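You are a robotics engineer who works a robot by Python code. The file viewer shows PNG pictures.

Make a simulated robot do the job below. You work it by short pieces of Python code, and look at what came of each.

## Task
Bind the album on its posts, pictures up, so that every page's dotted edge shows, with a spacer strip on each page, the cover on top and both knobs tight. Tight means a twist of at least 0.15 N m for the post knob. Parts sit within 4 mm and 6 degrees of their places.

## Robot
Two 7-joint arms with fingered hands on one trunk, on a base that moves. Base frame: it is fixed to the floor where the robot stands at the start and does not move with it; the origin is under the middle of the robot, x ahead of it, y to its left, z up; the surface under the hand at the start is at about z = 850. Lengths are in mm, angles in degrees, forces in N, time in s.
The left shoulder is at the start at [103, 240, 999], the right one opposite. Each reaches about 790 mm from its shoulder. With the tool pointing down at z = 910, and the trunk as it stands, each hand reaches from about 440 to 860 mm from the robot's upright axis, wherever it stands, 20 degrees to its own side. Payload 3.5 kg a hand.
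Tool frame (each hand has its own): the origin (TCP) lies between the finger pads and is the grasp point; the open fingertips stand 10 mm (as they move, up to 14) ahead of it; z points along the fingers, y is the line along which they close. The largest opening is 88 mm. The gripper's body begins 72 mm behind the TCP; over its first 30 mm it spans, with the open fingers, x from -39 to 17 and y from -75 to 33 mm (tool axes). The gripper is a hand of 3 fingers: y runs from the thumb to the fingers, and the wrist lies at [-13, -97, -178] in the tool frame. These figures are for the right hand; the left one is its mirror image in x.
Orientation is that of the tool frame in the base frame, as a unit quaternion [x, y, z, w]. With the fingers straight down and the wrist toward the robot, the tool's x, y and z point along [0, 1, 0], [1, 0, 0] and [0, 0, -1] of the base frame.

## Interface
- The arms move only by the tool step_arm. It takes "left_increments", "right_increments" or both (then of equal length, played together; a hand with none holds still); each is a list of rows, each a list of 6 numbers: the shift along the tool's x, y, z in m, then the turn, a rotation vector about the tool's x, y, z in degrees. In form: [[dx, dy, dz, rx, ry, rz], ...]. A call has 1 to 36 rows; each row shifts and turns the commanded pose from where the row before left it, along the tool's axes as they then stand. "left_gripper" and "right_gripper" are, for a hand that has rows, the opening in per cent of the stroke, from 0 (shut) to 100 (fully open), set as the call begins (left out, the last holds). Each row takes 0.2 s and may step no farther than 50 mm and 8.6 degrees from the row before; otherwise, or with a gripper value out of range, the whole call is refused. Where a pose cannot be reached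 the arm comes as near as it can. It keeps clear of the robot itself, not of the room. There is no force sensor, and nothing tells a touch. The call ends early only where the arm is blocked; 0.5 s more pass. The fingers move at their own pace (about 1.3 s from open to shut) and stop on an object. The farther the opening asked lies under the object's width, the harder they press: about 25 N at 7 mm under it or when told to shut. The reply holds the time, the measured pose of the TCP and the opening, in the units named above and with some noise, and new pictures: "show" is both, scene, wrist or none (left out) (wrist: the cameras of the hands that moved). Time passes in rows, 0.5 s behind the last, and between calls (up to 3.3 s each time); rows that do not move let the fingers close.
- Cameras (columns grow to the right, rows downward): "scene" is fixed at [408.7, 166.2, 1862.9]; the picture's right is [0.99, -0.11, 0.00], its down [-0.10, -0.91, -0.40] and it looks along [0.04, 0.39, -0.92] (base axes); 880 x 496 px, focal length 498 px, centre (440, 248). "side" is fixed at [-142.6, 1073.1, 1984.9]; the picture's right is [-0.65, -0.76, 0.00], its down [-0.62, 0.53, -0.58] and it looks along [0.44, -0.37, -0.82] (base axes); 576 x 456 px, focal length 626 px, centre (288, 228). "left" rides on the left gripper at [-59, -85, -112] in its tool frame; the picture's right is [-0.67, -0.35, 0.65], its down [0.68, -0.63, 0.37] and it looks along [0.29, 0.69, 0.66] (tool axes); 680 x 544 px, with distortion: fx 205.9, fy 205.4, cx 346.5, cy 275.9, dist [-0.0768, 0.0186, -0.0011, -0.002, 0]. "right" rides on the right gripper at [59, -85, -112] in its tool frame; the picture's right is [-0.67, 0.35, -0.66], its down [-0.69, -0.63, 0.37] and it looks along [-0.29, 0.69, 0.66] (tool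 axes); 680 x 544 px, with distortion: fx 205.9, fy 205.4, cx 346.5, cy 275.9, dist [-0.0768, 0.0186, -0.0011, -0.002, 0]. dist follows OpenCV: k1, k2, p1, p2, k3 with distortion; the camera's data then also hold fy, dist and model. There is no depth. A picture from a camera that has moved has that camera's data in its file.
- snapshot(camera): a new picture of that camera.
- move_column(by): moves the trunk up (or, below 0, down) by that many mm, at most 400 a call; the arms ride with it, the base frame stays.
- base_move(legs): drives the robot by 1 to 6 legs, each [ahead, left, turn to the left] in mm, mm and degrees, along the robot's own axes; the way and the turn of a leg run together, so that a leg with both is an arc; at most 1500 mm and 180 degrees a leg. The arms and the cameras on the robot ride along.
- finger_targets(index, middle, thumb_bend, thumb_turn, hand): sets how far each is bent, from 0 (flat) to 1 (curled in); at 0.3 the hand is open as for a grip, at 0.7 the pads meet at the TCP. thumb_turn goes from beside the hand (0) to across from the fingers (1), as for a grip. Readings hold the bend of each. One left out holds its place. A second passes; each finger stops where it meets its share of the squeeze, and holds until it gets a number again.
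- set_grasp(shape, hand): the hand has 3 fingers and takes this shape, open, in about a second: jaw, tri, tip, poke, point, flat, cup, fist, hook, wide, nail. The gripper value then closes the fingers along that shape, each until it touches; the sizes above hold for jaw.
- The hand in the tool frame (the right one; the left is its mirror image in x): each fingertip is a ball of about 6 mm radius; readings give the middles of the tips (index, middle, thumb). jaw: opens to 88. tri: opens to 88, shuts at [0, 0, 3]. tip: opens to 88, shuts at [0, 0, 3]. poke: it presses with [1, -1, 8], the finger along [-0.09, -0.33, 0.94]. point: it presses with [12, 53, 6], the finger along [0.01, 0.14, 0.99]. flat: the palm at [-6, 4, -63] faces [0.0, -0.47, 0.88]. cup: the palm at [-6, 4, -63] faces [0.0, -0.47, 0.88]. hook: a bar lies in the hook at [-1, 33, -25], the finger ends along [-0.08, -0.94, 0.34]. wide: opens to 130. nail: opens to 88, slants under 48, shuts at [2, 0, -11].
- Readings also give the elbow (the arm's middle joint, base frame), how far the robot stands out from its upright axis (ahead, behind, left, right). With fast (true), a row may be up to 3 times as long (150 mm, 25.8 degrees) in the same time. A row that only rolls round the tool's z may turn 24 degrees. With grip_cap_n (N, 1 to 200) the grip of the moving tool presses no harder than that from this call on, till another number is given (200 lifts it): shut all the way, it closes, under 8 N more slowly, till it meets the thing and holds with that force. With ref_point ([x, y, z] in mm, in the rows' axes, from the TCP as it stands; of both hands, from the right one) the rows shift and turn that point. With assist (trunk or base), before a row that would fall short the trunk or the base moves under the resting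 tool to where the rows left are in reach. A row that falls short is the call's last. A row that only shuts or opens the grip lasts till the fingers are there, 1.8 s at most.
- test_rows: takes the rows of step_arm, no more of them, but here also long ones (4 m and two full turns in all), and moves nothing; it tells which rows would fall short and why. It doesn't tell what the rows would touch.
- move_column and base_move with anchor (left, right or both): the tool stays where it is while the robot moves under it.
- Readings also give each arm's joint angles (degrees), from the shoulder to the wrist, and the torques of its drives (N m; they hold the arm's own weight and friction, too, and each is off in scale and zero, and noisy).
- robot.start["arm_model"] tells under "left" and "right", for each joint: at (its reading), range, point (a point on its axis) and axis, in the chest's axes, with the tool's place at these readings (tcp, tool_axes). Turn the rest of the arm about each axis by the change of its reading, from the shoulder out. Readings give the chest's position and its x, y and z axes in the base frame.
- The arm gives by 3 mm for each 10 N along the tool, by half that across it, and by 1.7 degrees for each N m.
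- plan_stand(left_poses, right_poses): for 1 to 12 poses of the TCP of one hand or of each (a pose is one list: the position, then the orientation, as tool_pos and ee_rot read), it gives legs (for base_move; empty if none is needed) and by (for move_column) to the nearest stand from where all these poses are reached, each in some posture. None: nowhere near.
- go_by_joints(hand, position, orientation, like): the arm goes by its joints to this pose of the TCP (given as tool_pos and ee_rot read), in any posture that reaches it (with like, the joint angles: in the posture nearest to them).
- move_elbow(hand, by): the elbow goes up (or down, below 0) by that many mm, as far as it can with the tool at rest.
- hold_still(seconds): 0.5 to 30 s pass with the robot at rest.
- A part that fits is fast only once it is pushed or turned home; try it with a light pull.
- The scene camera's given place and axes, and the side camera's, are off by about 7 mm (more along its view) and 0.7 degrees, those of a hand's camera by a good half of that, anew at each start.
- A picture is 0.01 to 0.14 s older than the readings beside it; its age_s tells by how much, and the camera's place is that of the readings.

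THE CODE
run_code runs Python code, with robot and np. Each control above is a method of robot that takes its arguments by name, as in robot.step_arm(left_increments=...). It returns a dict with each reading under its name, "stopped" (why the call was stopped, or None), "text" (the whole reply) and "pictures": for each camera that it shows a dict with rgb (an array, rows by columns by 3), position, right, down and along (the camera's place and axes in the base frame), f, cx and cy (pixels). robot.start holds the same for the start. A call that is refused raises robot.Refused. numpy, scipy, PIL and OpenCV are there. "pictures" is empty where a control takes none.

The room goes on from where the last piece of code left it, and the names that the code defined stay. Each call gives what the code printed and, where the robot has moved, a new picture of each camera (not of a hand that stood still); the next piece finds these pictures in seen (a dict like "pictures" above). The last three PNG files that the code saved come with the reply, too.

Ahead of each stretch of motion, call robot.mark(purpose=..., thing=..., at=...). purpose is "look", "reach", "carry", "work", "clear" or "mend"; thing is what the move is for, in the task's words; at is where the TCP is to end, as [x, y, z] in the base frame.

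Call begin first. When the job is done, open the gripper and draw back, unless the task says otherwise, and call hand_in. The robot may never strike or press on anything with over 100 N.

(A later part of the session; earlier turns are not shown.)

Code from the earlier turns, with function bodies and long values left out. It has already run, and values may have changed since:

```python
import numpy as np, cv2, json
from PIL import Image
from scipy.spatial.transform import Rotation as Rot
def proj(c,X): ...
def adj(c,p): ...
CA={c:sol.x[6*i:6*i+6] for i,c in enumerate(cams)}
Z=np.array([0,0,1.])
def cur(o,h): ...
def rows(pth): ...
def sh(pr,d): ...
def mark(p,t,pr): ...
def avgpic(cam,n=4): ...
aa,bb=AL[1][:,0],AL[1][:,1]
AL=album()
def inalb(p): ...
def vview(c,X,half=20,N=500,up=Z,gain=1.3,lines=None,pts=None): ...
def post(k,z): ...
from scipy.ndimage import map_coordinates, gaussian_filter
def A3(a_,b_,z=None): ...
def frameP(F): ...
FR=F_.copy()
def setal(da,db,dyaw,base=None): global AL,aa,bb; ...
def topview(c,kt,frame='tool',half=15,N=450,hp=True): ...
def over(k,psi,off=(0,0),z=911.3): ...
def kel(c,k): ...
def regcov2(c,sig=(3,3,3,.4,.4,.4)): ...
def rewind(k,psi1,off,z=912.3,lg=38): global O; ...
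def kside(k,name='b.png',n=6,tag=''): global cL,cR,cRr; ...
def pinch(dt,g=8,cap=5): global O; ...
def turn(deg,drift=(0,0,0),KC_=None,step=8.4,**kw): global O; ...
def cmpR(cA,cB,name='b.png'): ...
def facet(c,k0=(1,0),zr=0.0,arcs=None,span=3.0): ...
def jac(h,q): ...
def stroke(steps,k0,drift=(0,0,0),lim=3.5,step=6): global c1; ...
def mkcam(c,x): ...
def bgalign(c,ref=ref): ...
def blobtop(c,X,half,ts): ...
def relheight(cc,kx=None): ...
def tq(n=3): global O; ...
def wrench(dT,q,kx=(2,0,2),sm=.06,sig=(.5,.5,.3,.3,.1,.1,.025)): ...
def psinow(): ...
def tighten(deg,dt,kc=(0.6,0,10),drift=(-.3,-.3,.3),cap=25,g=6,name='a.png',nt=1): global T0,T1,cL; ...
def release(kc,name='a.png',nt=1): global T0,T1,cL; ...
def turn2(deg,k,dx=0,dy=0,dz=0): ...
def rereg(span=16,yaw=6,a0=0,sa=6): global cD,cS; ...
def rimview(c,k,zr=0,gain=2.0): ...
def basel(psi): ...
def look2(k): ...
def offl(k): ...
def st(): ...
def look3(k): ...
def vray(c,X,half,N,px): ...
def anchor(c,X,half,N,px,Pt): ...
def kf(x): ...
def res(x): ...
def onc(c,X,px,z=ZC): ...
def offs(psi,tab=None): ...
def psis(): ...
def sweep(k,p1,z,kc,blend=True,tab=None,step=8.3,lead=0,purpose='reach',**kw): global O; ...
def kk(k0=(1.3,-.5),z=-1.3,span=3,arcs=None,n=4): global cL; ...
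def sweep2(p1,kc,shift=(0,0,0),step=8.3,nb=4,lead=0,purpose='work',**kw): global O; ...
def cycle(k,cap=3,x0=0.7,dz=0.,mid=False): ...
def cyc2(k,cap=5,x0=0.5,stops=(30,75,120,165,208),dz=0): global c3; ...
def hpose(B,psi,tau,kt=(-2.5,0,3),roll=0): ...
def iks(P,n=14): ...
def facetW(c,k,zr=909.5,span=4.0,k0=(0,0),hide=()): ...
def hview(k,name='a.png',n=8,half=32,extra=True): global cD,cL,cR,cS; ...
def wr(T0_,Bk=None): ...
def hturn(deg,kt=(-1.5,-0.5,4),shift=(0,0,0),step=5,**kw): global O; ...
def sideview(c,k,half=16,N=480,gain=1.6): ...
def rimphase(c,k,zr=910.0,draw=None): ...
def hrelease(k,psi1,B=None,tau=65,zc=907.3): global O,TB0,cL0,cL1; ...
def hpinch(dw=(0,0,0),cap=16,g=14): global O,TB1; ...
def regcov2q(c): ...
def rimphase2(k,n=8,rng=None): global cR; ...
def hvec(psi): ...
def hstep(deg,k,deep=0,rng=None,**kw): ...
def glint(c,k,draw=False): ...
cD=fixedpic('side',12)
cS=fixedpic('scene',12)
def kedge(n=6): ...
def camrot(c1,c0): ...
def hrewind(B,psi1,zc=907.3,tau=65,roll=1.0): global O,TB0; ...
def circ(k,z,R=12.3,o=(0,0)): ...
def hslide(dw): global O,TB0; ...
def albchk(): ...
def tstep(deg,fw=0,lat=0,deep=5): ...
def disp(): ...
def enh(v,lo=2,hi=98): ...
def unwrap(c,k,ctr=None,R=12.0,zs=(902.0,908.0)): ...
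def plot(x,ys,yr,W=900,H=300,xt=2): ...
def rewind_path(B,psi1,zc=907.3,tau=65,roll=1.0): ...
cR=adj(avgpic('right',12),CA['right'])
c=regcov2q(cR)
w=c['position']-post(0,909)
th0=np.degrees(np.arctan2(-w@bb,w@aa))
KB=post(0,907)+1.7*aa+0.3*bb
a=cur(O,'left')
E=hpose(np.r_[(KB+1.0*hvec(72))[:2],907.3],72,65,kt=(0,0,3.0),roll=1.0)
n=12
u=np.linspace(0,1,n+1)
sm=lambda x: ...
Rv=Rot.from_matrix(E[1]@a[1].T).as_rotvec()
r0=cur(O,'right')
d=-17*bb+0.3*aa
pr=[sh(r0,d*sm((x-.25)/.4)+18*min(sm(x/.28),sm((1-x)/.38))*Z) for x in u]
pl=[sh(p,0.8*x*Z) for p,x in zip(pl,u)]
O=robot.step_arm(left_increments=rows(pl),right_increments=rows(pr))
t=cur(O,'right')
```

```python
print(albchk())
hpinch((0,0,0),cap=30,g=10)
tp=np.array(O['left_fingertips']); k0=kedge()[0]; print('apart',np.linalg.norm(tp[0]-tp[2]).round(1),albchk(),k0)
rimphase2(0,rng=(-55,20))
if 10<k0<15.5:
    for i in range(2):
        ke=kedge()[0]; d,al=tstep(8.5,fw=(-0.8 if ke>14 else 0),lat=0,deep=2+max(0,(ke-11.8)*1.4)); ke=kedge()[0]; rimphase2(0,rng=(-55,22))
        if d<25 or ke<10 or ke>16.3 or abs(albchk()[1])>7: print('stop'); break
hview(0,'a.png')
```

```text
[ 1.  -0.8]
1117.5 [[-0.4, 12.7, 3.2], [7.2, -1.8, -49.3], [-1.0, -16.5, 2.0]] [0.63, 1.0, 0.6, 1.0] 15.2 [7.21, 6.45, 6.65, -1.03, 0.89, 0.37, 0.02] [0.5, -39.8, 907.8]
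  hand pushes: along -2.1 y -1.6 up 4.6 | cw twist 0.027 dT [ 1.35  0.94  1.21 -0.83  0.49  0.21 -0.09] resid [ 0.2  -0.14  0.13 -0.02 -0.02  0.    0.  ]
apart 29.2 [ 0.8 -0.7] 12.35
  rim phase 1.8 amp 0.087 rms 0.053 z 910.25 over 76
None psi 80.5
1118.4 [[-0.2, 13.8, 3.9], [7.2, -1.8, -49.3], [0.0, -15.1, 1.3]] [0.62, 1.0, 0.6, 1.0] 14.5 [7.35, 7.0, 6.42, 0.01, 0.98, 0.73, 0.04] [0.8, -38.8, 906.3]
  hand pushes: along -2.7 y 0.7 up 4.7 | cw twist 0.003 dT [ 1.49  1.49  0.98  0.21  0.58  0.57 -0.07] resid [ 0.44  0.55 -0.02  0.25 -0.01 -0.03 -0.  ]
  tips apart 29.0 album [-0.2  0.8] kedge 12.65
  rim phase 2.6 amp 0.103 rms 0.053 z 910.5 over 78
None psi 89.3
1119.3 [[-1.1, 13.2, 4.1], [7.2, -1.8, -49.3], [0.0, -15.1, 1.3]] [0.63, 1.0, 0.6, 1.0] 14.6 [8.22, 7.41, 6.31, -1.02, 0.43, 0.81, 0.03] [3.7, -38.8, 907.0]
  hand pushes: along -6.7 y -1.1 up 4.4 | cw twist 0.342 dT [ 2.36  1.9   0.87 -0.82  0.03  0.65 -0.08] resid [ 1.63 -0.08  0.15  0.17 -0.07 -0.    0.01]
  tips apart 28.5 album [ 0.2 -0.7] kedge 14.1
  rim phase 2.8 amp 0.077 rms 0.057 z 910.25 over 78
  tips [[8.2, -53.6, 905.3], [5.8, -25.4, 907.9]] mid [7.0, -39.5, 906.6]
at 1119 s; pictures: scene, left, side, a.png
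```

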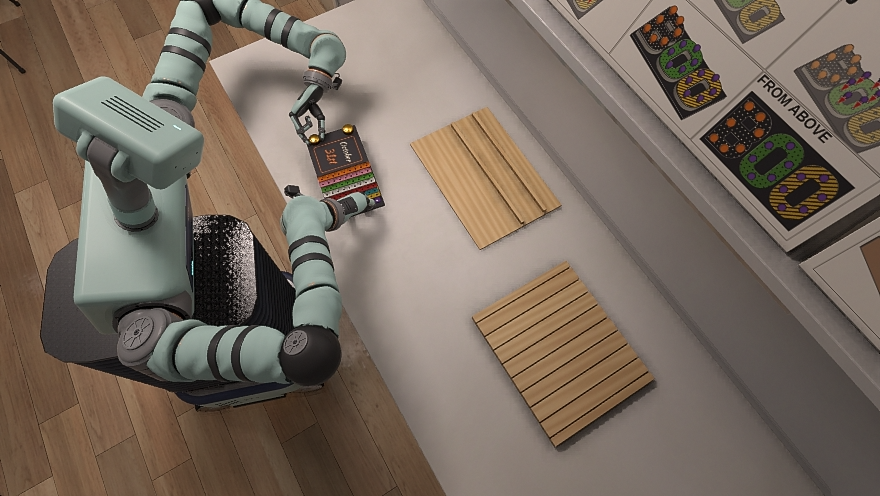

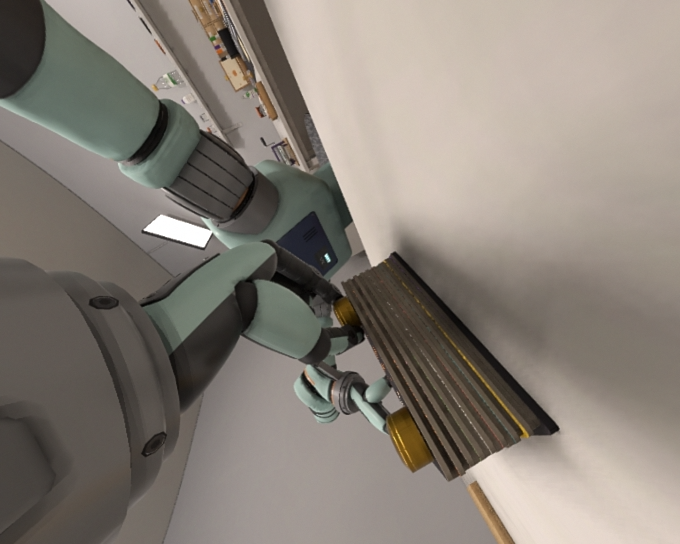

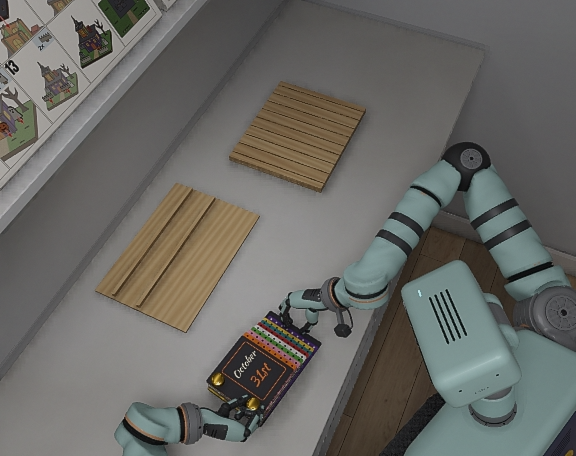

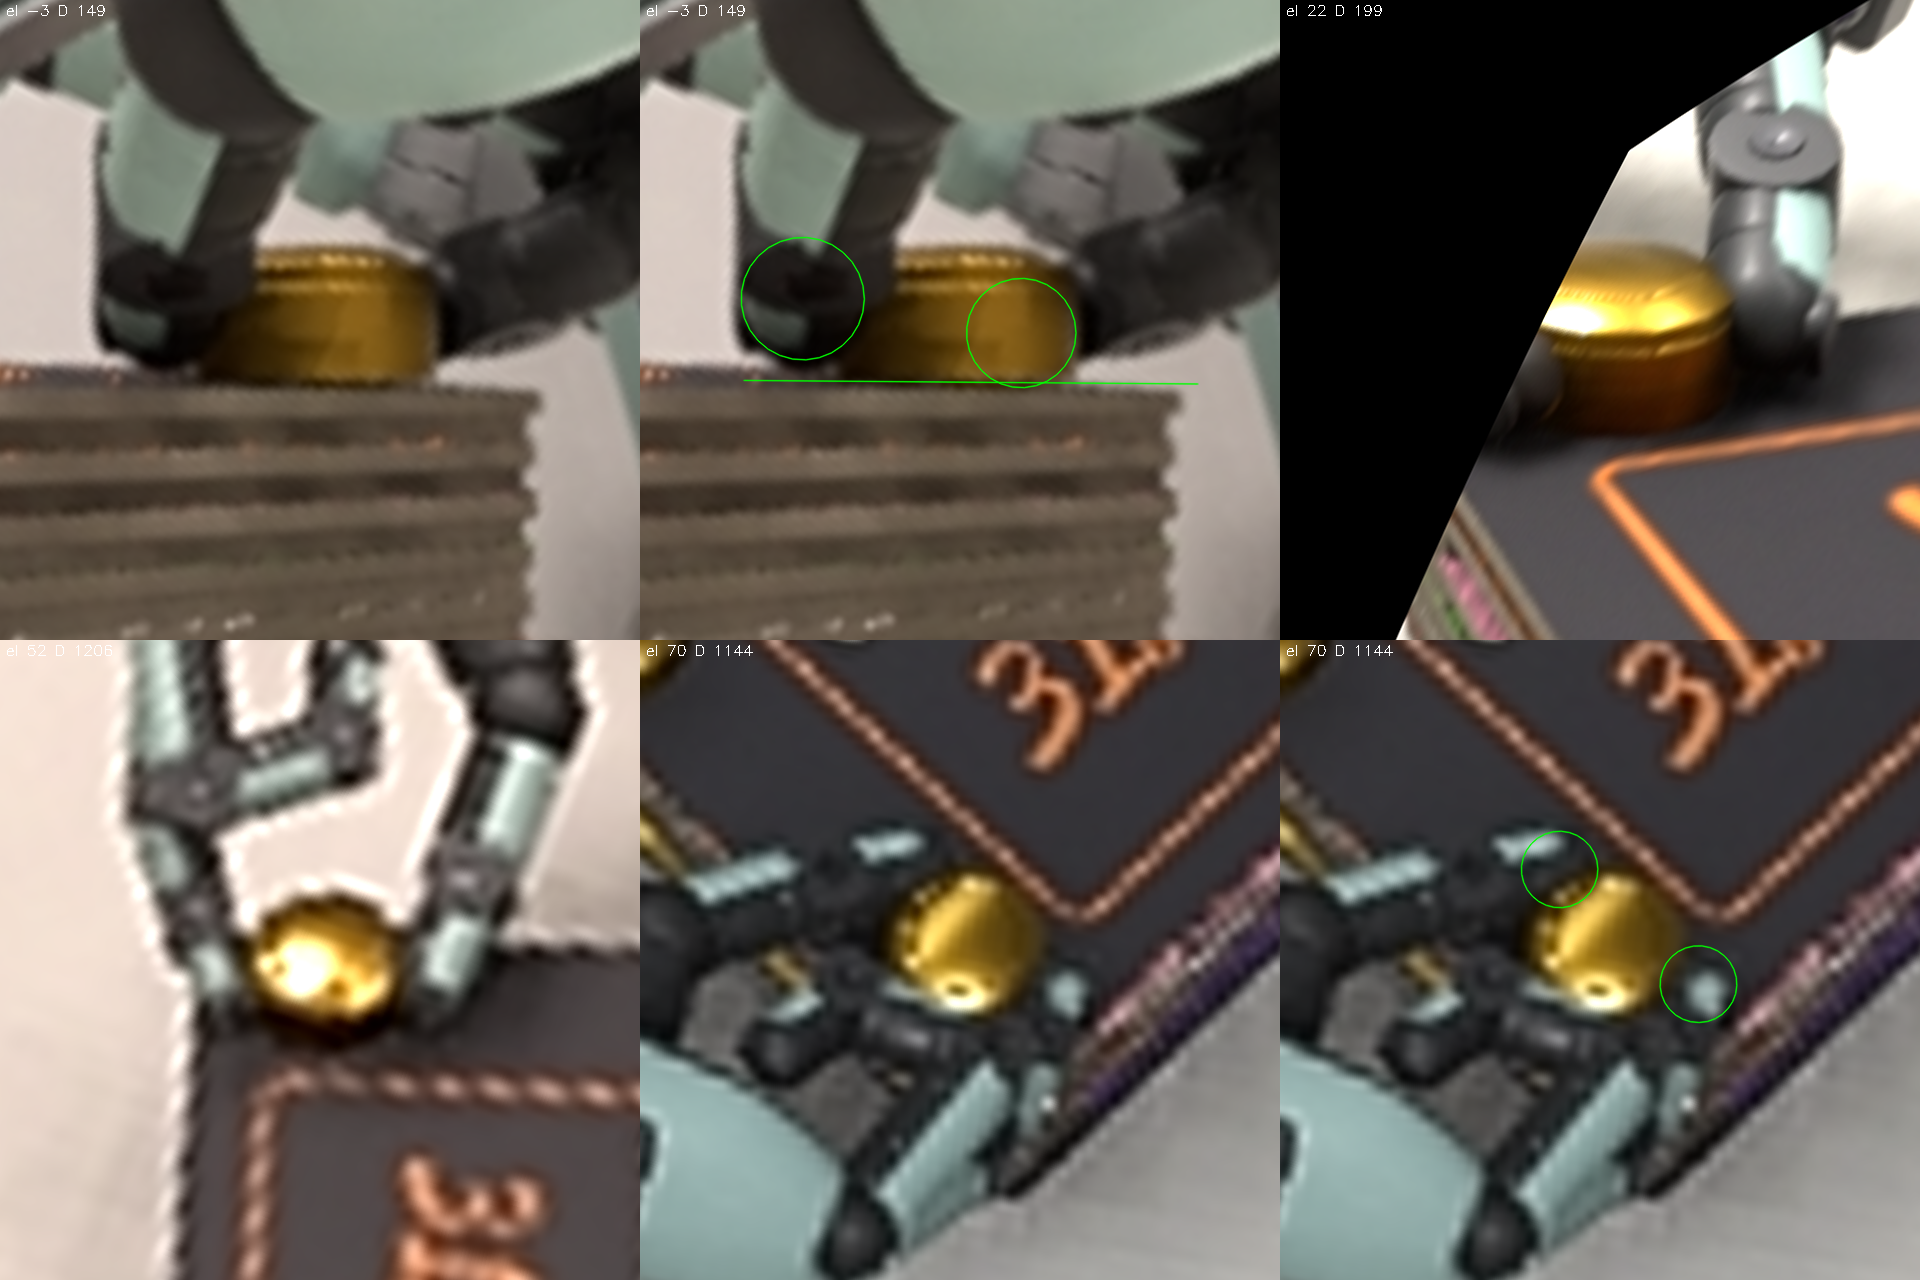

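```python
for i in range(2):
    ke=kedge()[0]; d,al=tstep(8,fw=-0.6,lat=0,deep=2+max(0,(ke-11.8)*1.4)); ke=kedge()[0]; rimphase2(0,rng=(-50,25))
    if d<25 or ke<10.5 or ke>16.0 or np.abs(albchk()).max()>5: print('stop'); break
hview(0,'a.png')
```

```text
None psi 97.1
1120.2 [[-1.2, 9.7, 3.0], [7.2, -1.8, -49.3], [0.2, -14.3, 1.9]] [0.66, 1.0, 0.61, 1.0] 13.9 [9.2, 8.67, 6.44, -1.11, 0.52, 1.24, 0.11] [4.1, -40.9, 908.1]
  hand pushes: along -10.0 y 0.3 up 6.3 | cw twist 0.231 dT [ 3.34  3.16  1.   -0.91  0.12  1.08  0.  ] resid [ 2.45  0.06  0.09  0.34 -0.08 -0.01  0.01]
  tips apart 24.1 album [2.5 0.1] kedge 13.6
  rim phase 3.8 amp 0.083 rms 0.050 z 910.25 over 76
stop
  tips [[5.9, -49.4, 905.6], [8.5, -25.5, 907.6]] mid [7.2, -37.5, 906.6]
at 1120 s; pictures: scene, left, side, a.png
```

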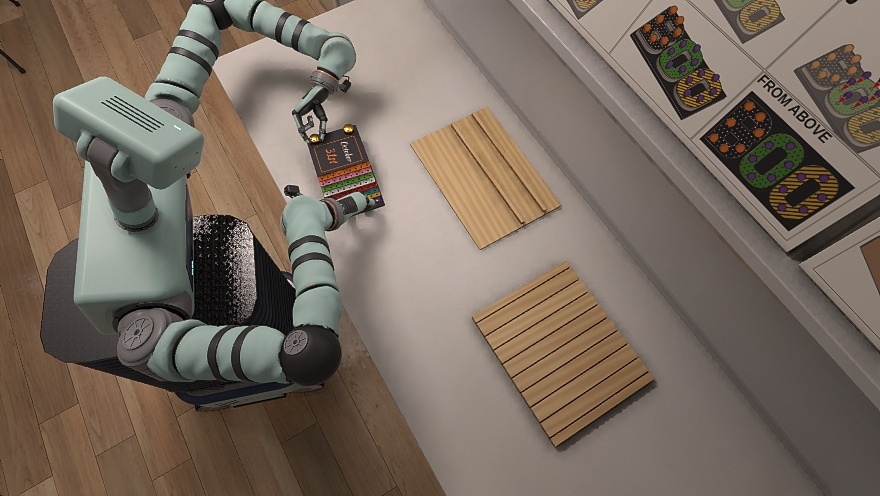

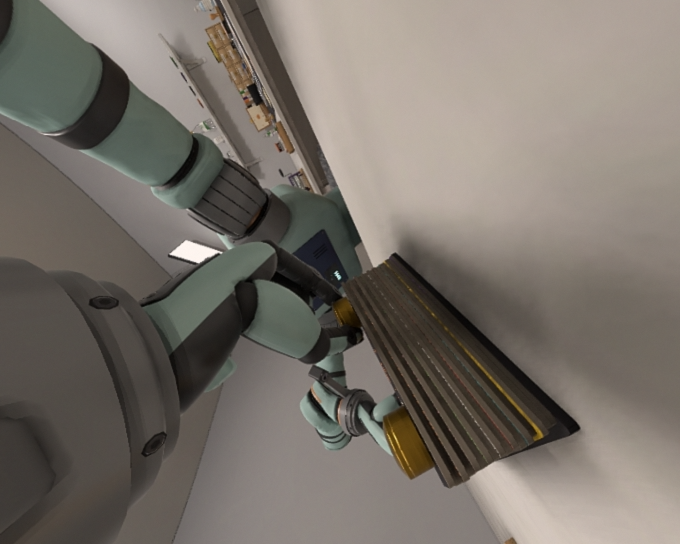

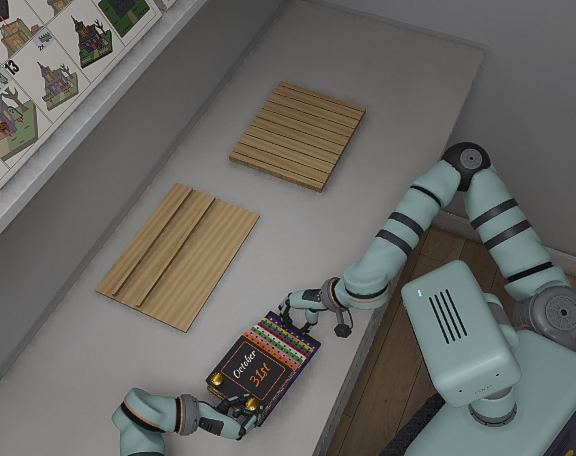

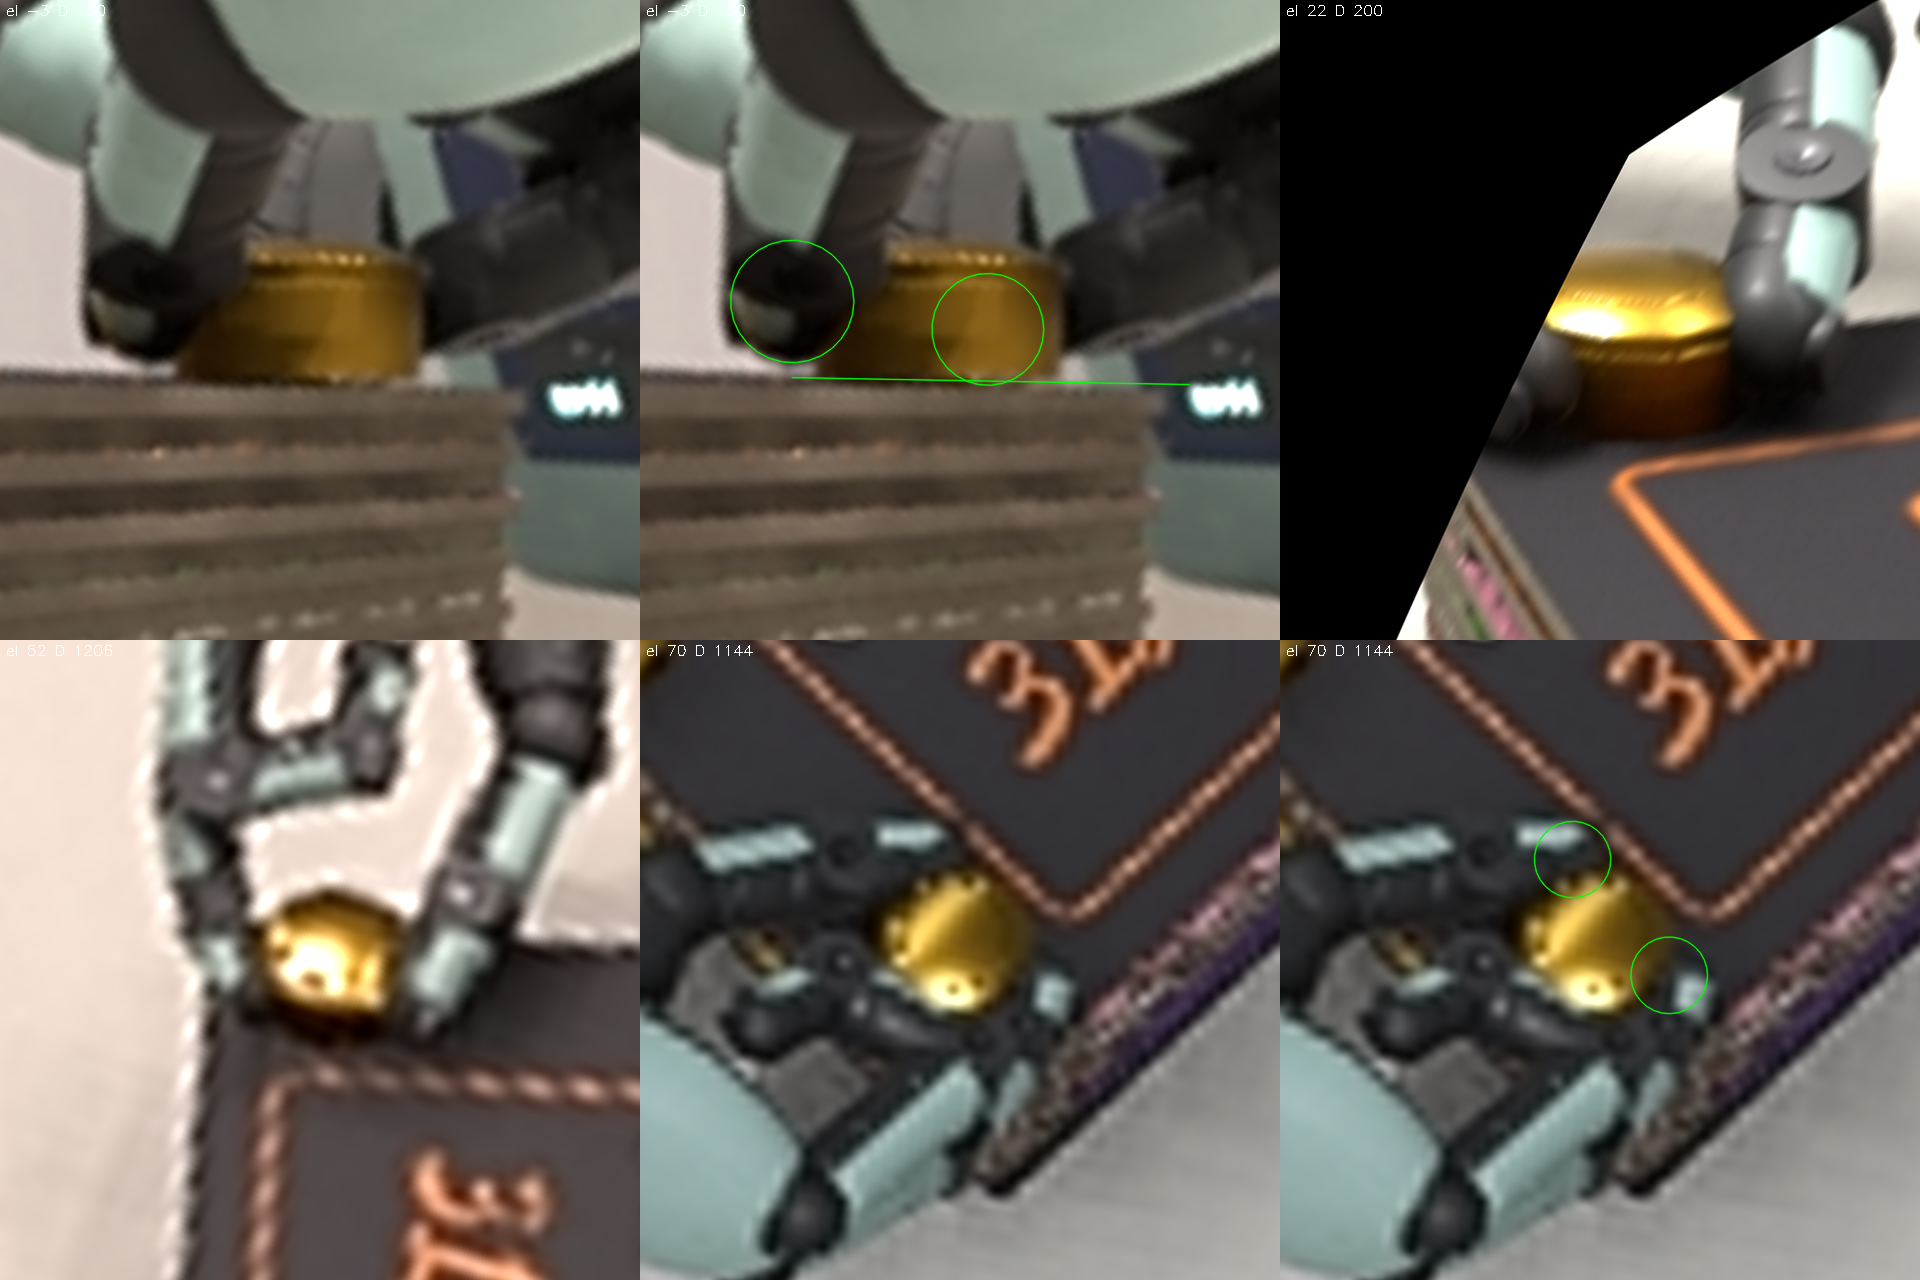

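```python
a=cur(O,'left'); r0=cur(O,'right'); n=12; u=np.linspace(0,1,n+1)
D=21*aa+12*bb
pl=[sh(a,2.5*hvec(97)*sm(x/.15)-1.0*Z*sm(x/.15)+D*sm((x-.36)/.64)) for x in u]
pr=[sh(r0,Z*(30*sm((x-.1)/.35)+45*sm((x-.3)/.7))+(45*aa-25*bb)*sm((x-.3)/.7)) for x in u]
print(robot.test_rows(left_increments=rows(pl),right_increments=rows(pr))['text'][:120])
mark('mend','album',pl[-1]); O=robot.step_arm(left_increments=rows(pl),right_increments=rows(pr),grip_cap_n=9); print(O['stopped']); st()
setal(20,11,0); rereg(span=8,yaw=6,sa=8); disp()
hview(0,'a.png')
```

```text
every row is in reach
left fingertips at the last pose, as now bent (base frame): [[201.0, 845.0, 905.0], [207.0, 890.0,
None
1123.5 [[0.1, 9.3, 3.6], [7.2, -2.6, -39.4], [0.2, -11.2, 2.0]] [0.64, 0.93, 0.66, 1.0] 6.9 [8.5, 6.4, 5.62, -0.31, 0.1, 0.11, 0.1] [22.4, -29.8, 907.0]
album moved [-10.73   1.28  -5.89] score 1596 posts mid [592.7 685.5   0. ] from start 24.4 yaw 1.8
    posts [-21.8 -10.9] 24.4
    centre [-21.7  -8.1] 23.2
    end [-21.7  -5. ] 22.3
    corner A [-23.7 -11.3] 26.2
    corner B [-19.9 -11.4] 22.9
  tips [[20.3, -48.7, 905.8], [19.5, -28.2, 906.8]] mid [19.9, -38.5, 906.3]
at 1145 s; pictures: scene, right, left, side, a.png
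```

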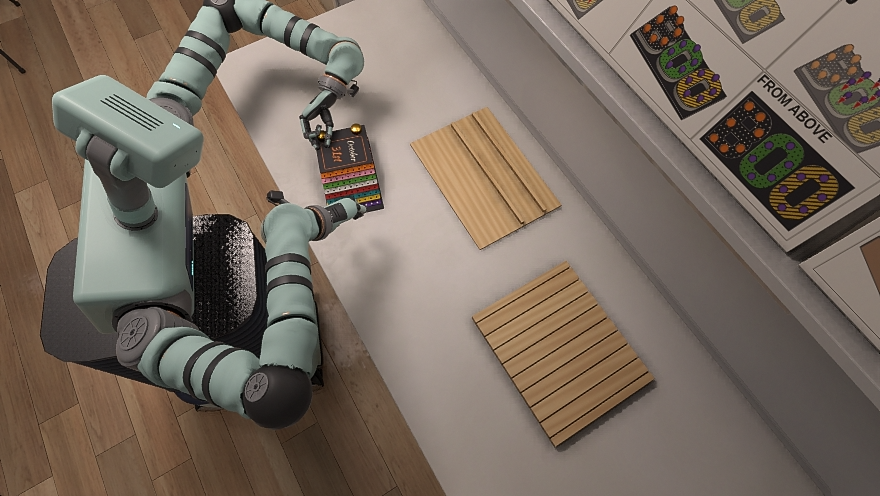

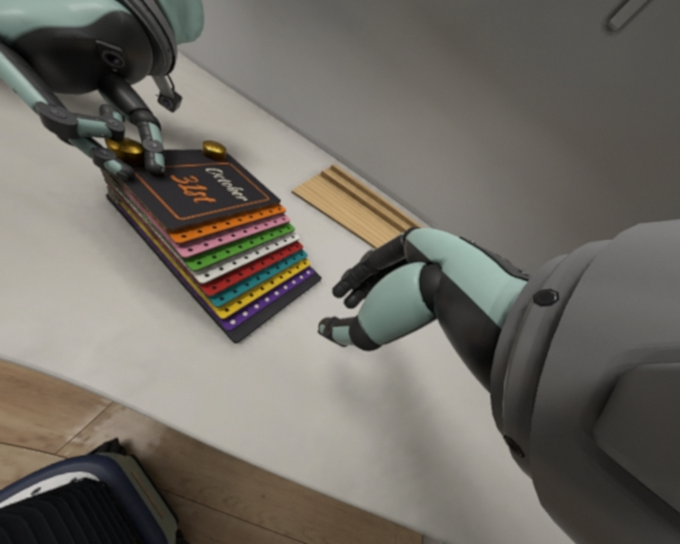

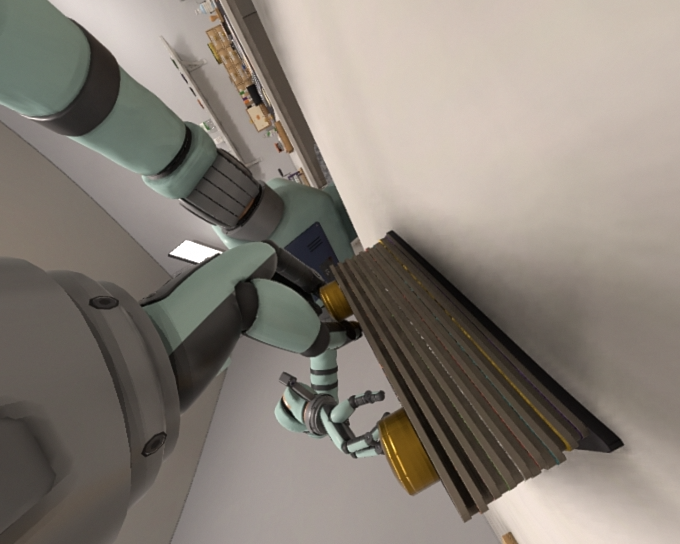

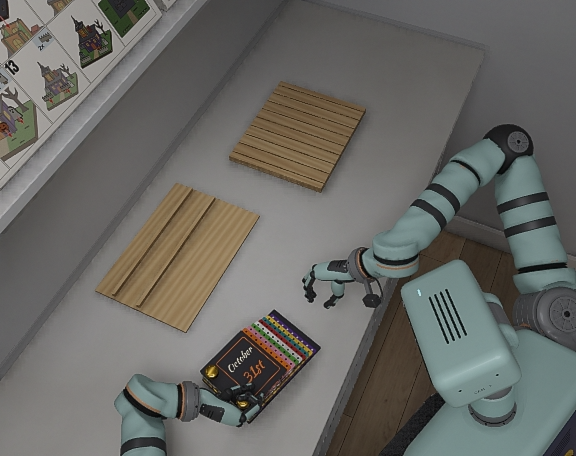

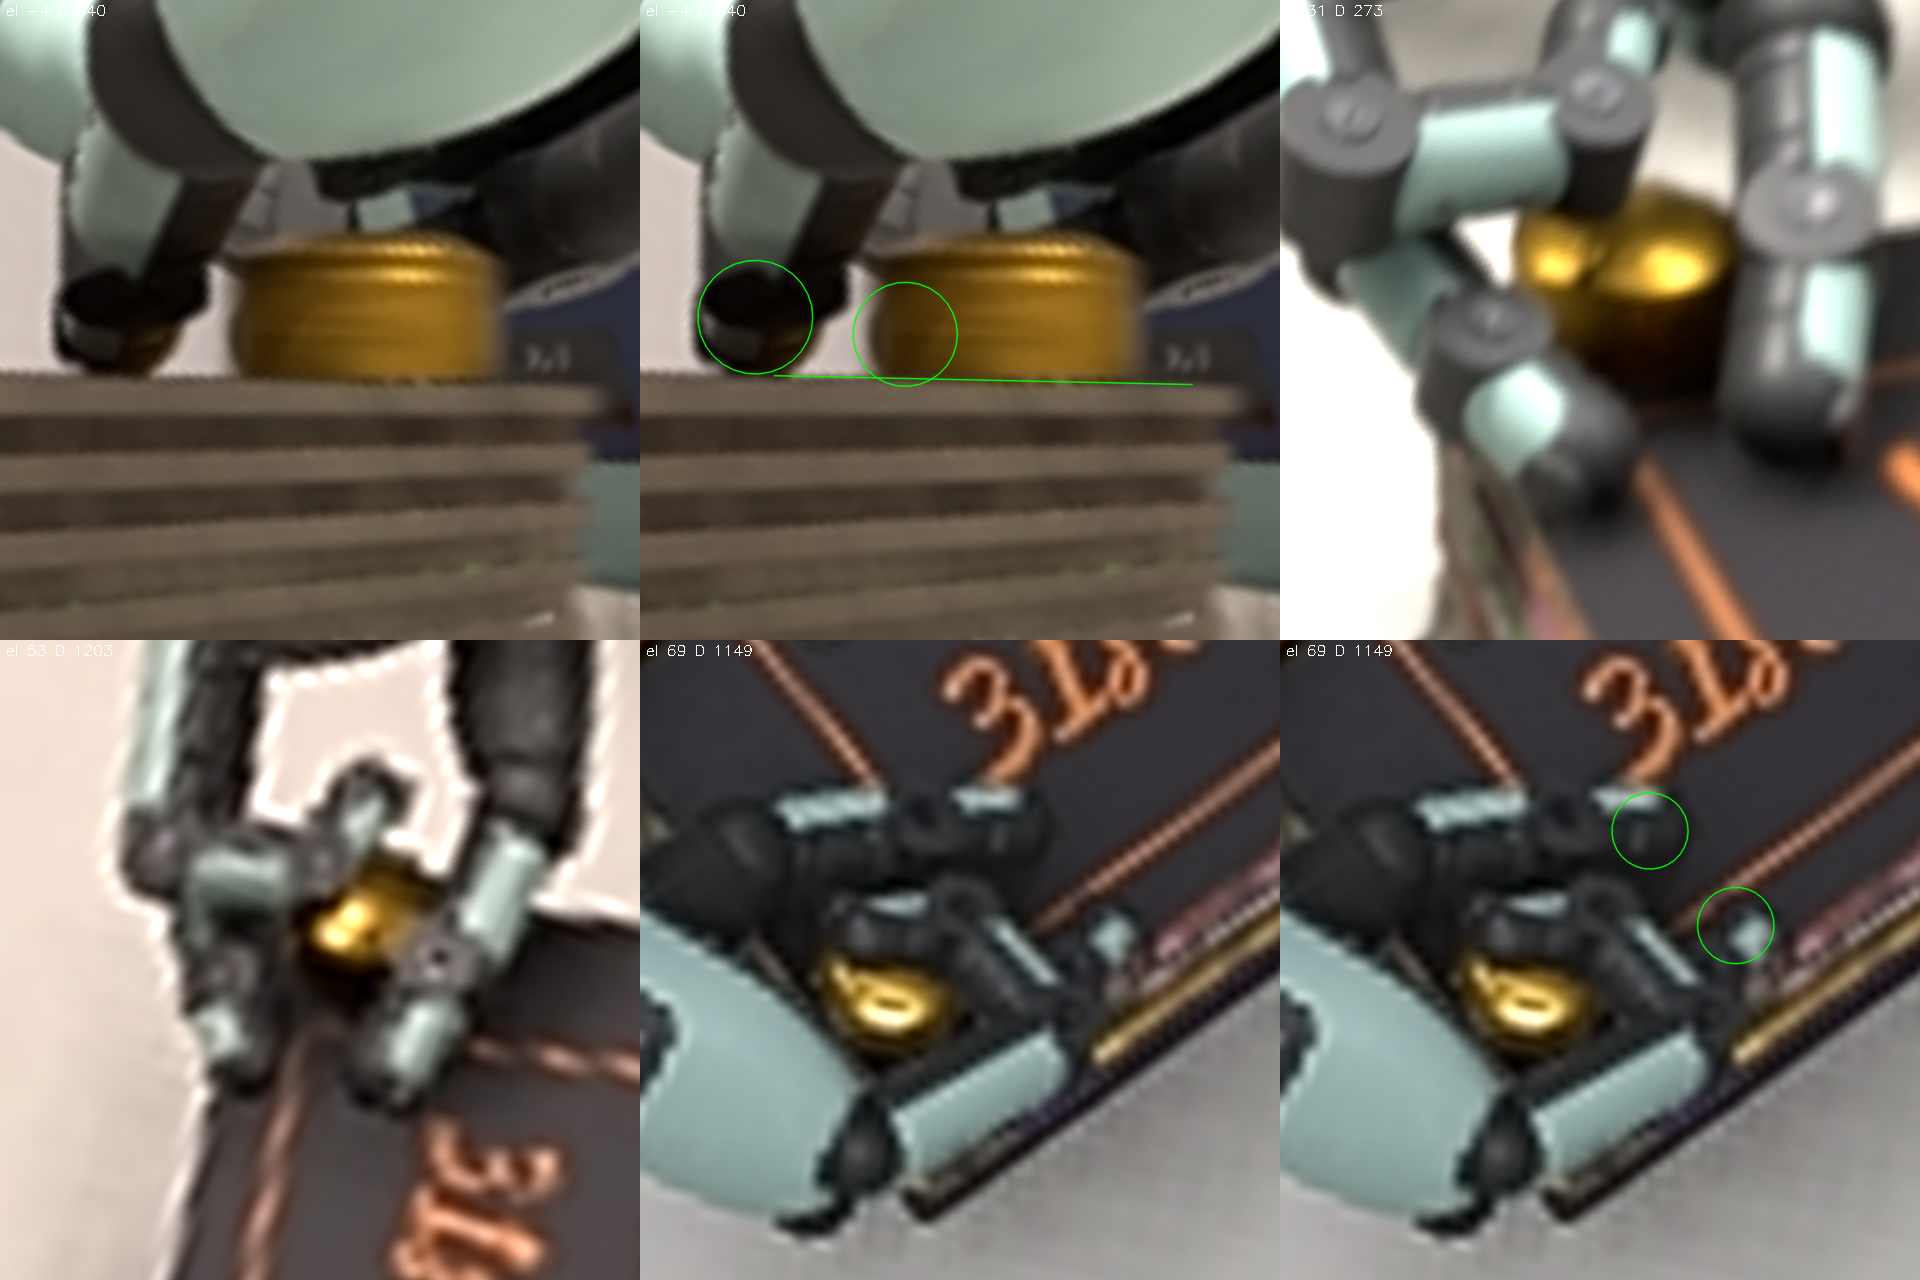

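```python
a=cur(O,'left'); r0=cur(O,'right'); n=12; u=np.linspace(0,1,n+1)
pl=[sh(a,Z*(26*sm((x-.22)/.33)+44*sm((x-.42)/.58))-55*hvec(psinow())*sm((x-.45)/.55)) for x in u]
pr=[sh(r0,(35*Z+25*aa-15*bb)*sm(x)) for x in u]
print(robot.test_rows(left_increments=rows(pl),right_increments=rows(pr))['text'][:120])
mark('clear','knob',pl[-1]); O=robot.step_arm(left_increments=rows(pl),right_increments=rows(pr),left_gripper=55,right_gripper=80,grip_cap_n=200); print(O['stopped']); st()
rereg(span=8,yaw=6,a0=-8,sa=8); rereg(span=2,yaw=1.5,sa=2); disp()
cL=adj(avgpic('left',16),CA['left']); cR=adj(avgpic('right',10),CA['right'])
L=[P for P,n_ in frameP(FR)]+[circ(0,910.7,o=(1.7,.9)),circ(1,910.7,o=(1.7,.9))]
X=A3(np.array(85.),np.array(0.)); X[2]=880
Image.fromarray(np.hstack([vview(c,X,125,660,gain=1.4,lines=L) for c in (cS,cD,cR)])).save('a.png')
Image.fromarray(np.hstack([vview(cL,post(0,906),22,660,gain=1.5),vview(cL,post(1,906),22,660,gain=1.5),vview(cL,(post(0,885)+post(1,885))/2,80,660,gain=1.5)])).save('b.png')
```

```text
every row is in reach
left fingertips at the last pose, as now bent (base frame): [[194.0, 898.0, 976.0], [202.0, 935.0,
None
1154.6 [[-0.5, 30.0, 3.9], [6.6, -3.0, -39.0], [0.0, -31.4, 2.6]] [0.48, 0.93, 0.48, 1.0] 47.6 [8.82, 5.37, 6.16, -0.41, 0.46, 0.3, 0.1] [-37.1, -38.3, 977.6]
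album moved [-10.75   7.61  -0.45] score 1599 posts mid [603.  693.6   0. ] from start 32.7 yaw 1.4
album moved [-0.02  0.04 -0.05] score 1598 posts mid [603.  693.7   0. ] from start 32.7 yaw 1.3
    posts [-32.5  -3.6] 32.7
    centre [-32.5  -1.5] 32.5
    end [-32.5   0.8] 32.5
    corner A [-33.9  -3.9] 34.1
    corner B [-31.2  -3.9] 31.4
at 1155 s; pictures: scene, right, left, side, a.png, b.png
```

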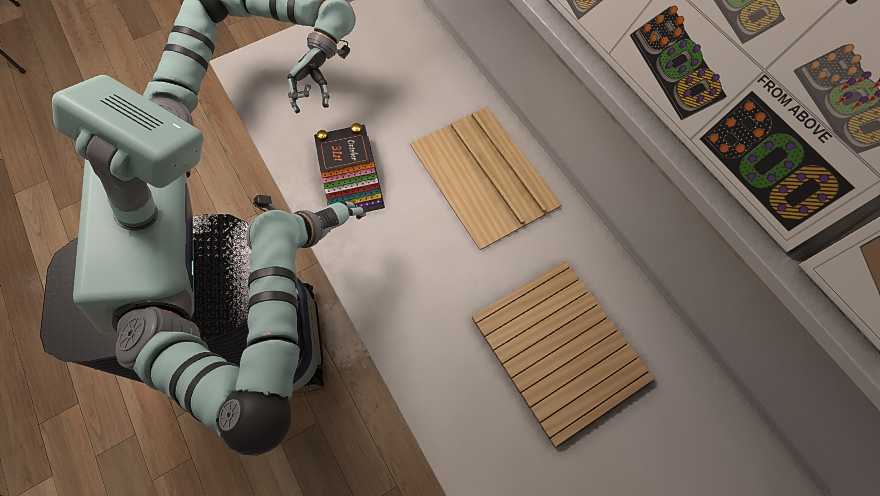

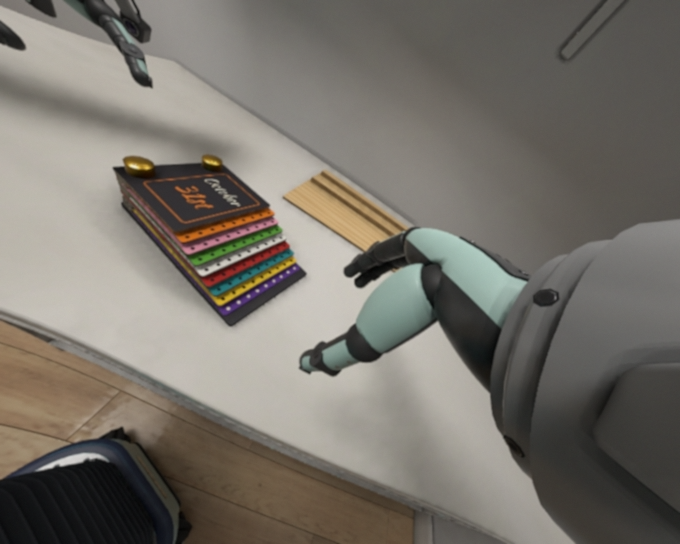

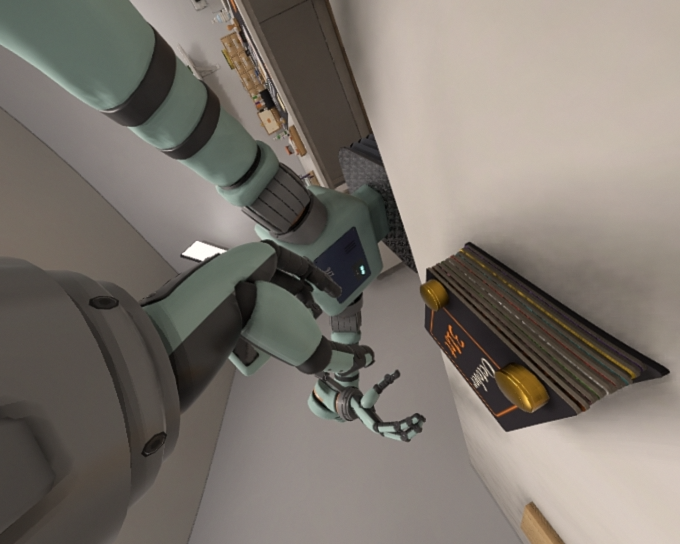

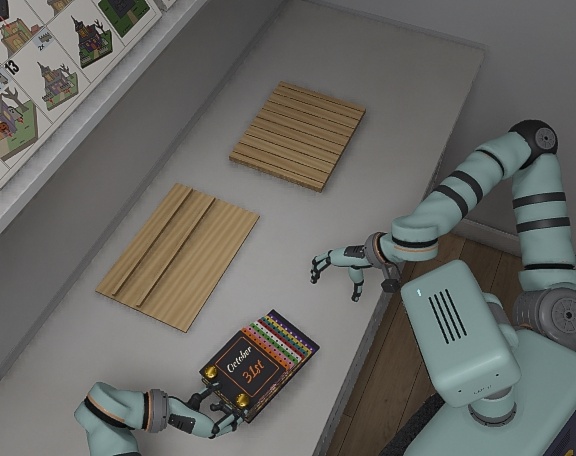

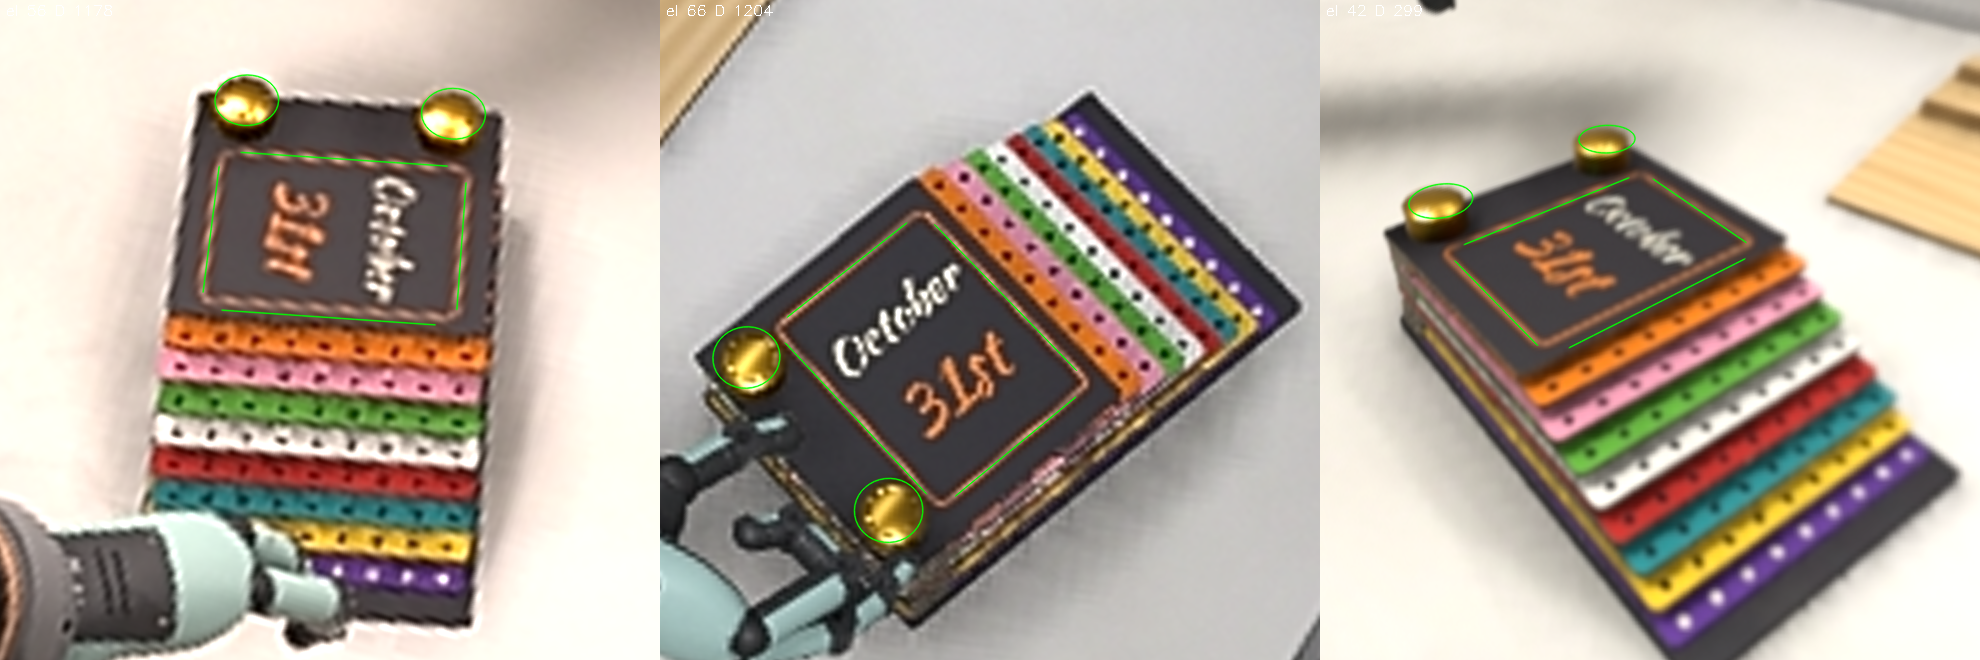

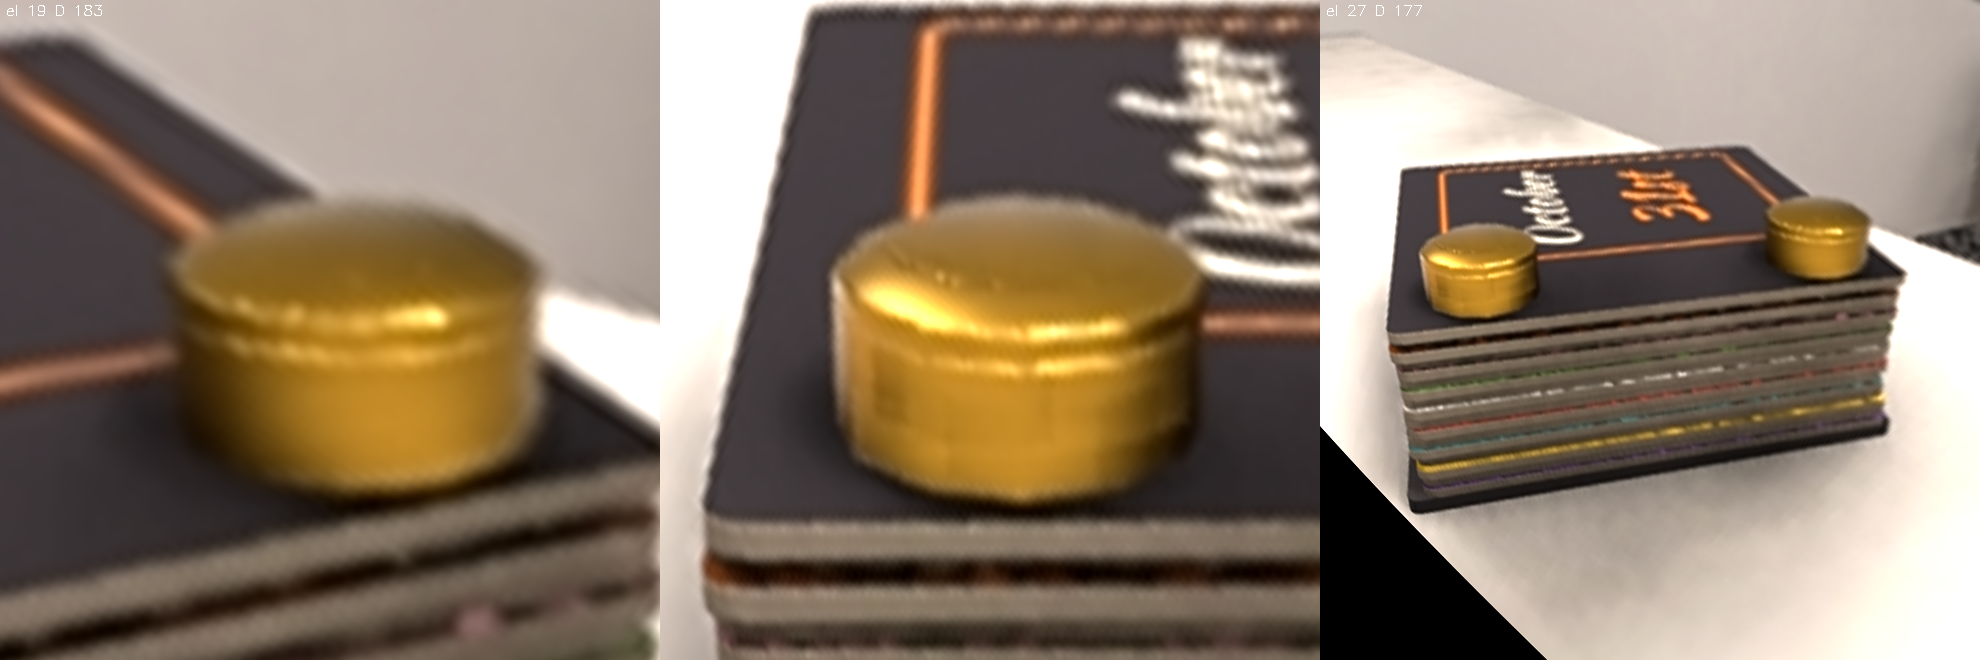

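```python
cL=adj(avgpic('left',30),CA['left']); cR=adj(avgpic('right',30),CA['right'])
def rimp(c,k,rng=(-60,60),zs=(907,913),mode='ridge',off=(1.7,.9)):
    F=c['rgb'].astype(np.float32); Lm=np.log(F[...,0]+F[...,1]+8); w=c['position']-post(k,909); th0=np.degrees(np.arctan2(-w@bb,w@aa)); th=np.radians(th0+np.arange(rng[0],rng[1]+.1,1.0)); out=[]
    dz=np.arange(-1.0,1.01,.02)
    def trace(z0):
        P=post(k,z0)+off[0]*aa+off[1]*bb+12.1*(np.cos(th)[:,None]*aa-np.sin(th)[:,None]*bb); px=proj(c,(P[:,None]+dz[None,:,None]*Z).reshape(-1,3))
        v=map_coordinates(Lm,[px[:,1],px[:,0]],order=3).reshape(len(th),-1); g=gaussian_filter(np.gradient(v,axis=1),(1.5,5)); g=g if mode=='up' else -g; return dz[g.argmax(1)],g
    z0=max((trace(z)[1][:,50].mean(),z) for z in np.arange(zs[0],zs[1],.25))[1]; y,g=trace(z0)
    A=np.c_[np.cos(12*th),np.sin(12*th),np.ones_like(th),np.cos(th),np.sin(th),np.cos(2*th),np.sin(2*th)]
    x=np.linalg.lstsq(A,y,rcond=None)[0]; ph=(np.degrees(np.arctan2(-x[1],-x[0]))/12)%30
    print(f'  knob {k} {mode} z {z0} phase {ph:.1f} amp {np.hypot(x[0],x[1]):.3f} rms {np.std(y-A@x):.3f}')
g=regcov2q(cL); print((g['position']-cL['position']).round(1))
for c in (g,):
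  for k in (1,0):
    for mode,zs in (('up',(898,902)),('up',(908,909.8)),('dn',(909,911)),('up',(910,912))): rimp(c,k,mode=mode,zs=zs,rng=(-50,50))
ims=[]
for c in (g,regcov2q(cR)):
    for k in (1,0):
        v=vview(c,post(k,906)+1.7*aa+.9*bb,17,480,gain=1.5); w=c['position']-post(k,909); th0=np.degrees(np.arctan2(-w@bb,w@aa)); ph=(14.4 if k else 3)
        ll=[np.array([post(k,z)+1.7*aa+.9*bb+12.3*(np.cos(t)*aa-np.sin(t)*bb) for z in (899.7,910.3)]) for t in np.radians(ph+30*np.arange(-12,12)) if np.cos(t-np.radians(th0))>.1]
        ims.append(np.vstack([v,vview(c,post(k,906)+1.7*aa+.9*bb,17,480,gain=1.5,lines=ll)]))
Image.fromarray(np.hstack(ims)).save('a.png')
```

```text
[ 0.5 -4.5 10.1]
  knob 1 up z 900.75 phase 22.4 amp 0.093 rms 0.048
  knob 1 up z 909.25 phase 23.3 amp 0.220 rms 0.241
  knob 1 dn z 910.25 phase 24.1 amp 0.137 rms 0.179
  knob 1 up z 911.75 phase 23.1 amp 0.099 rms 0.143
  knob 0 up z 900.5 phase 14.2 amp 0.134 rms 0.199
  knob 0 up z 909.5 phase 29.1 amp 0.032 rms 0.040
  knob 0 dn z 910.5 phase 26.6 amp 0.071 rms 0.041
  knob 0 up z 911.75 phase 25.3 amp 0.097 rms 0.078
at 1155 s; pictures: a.png
```

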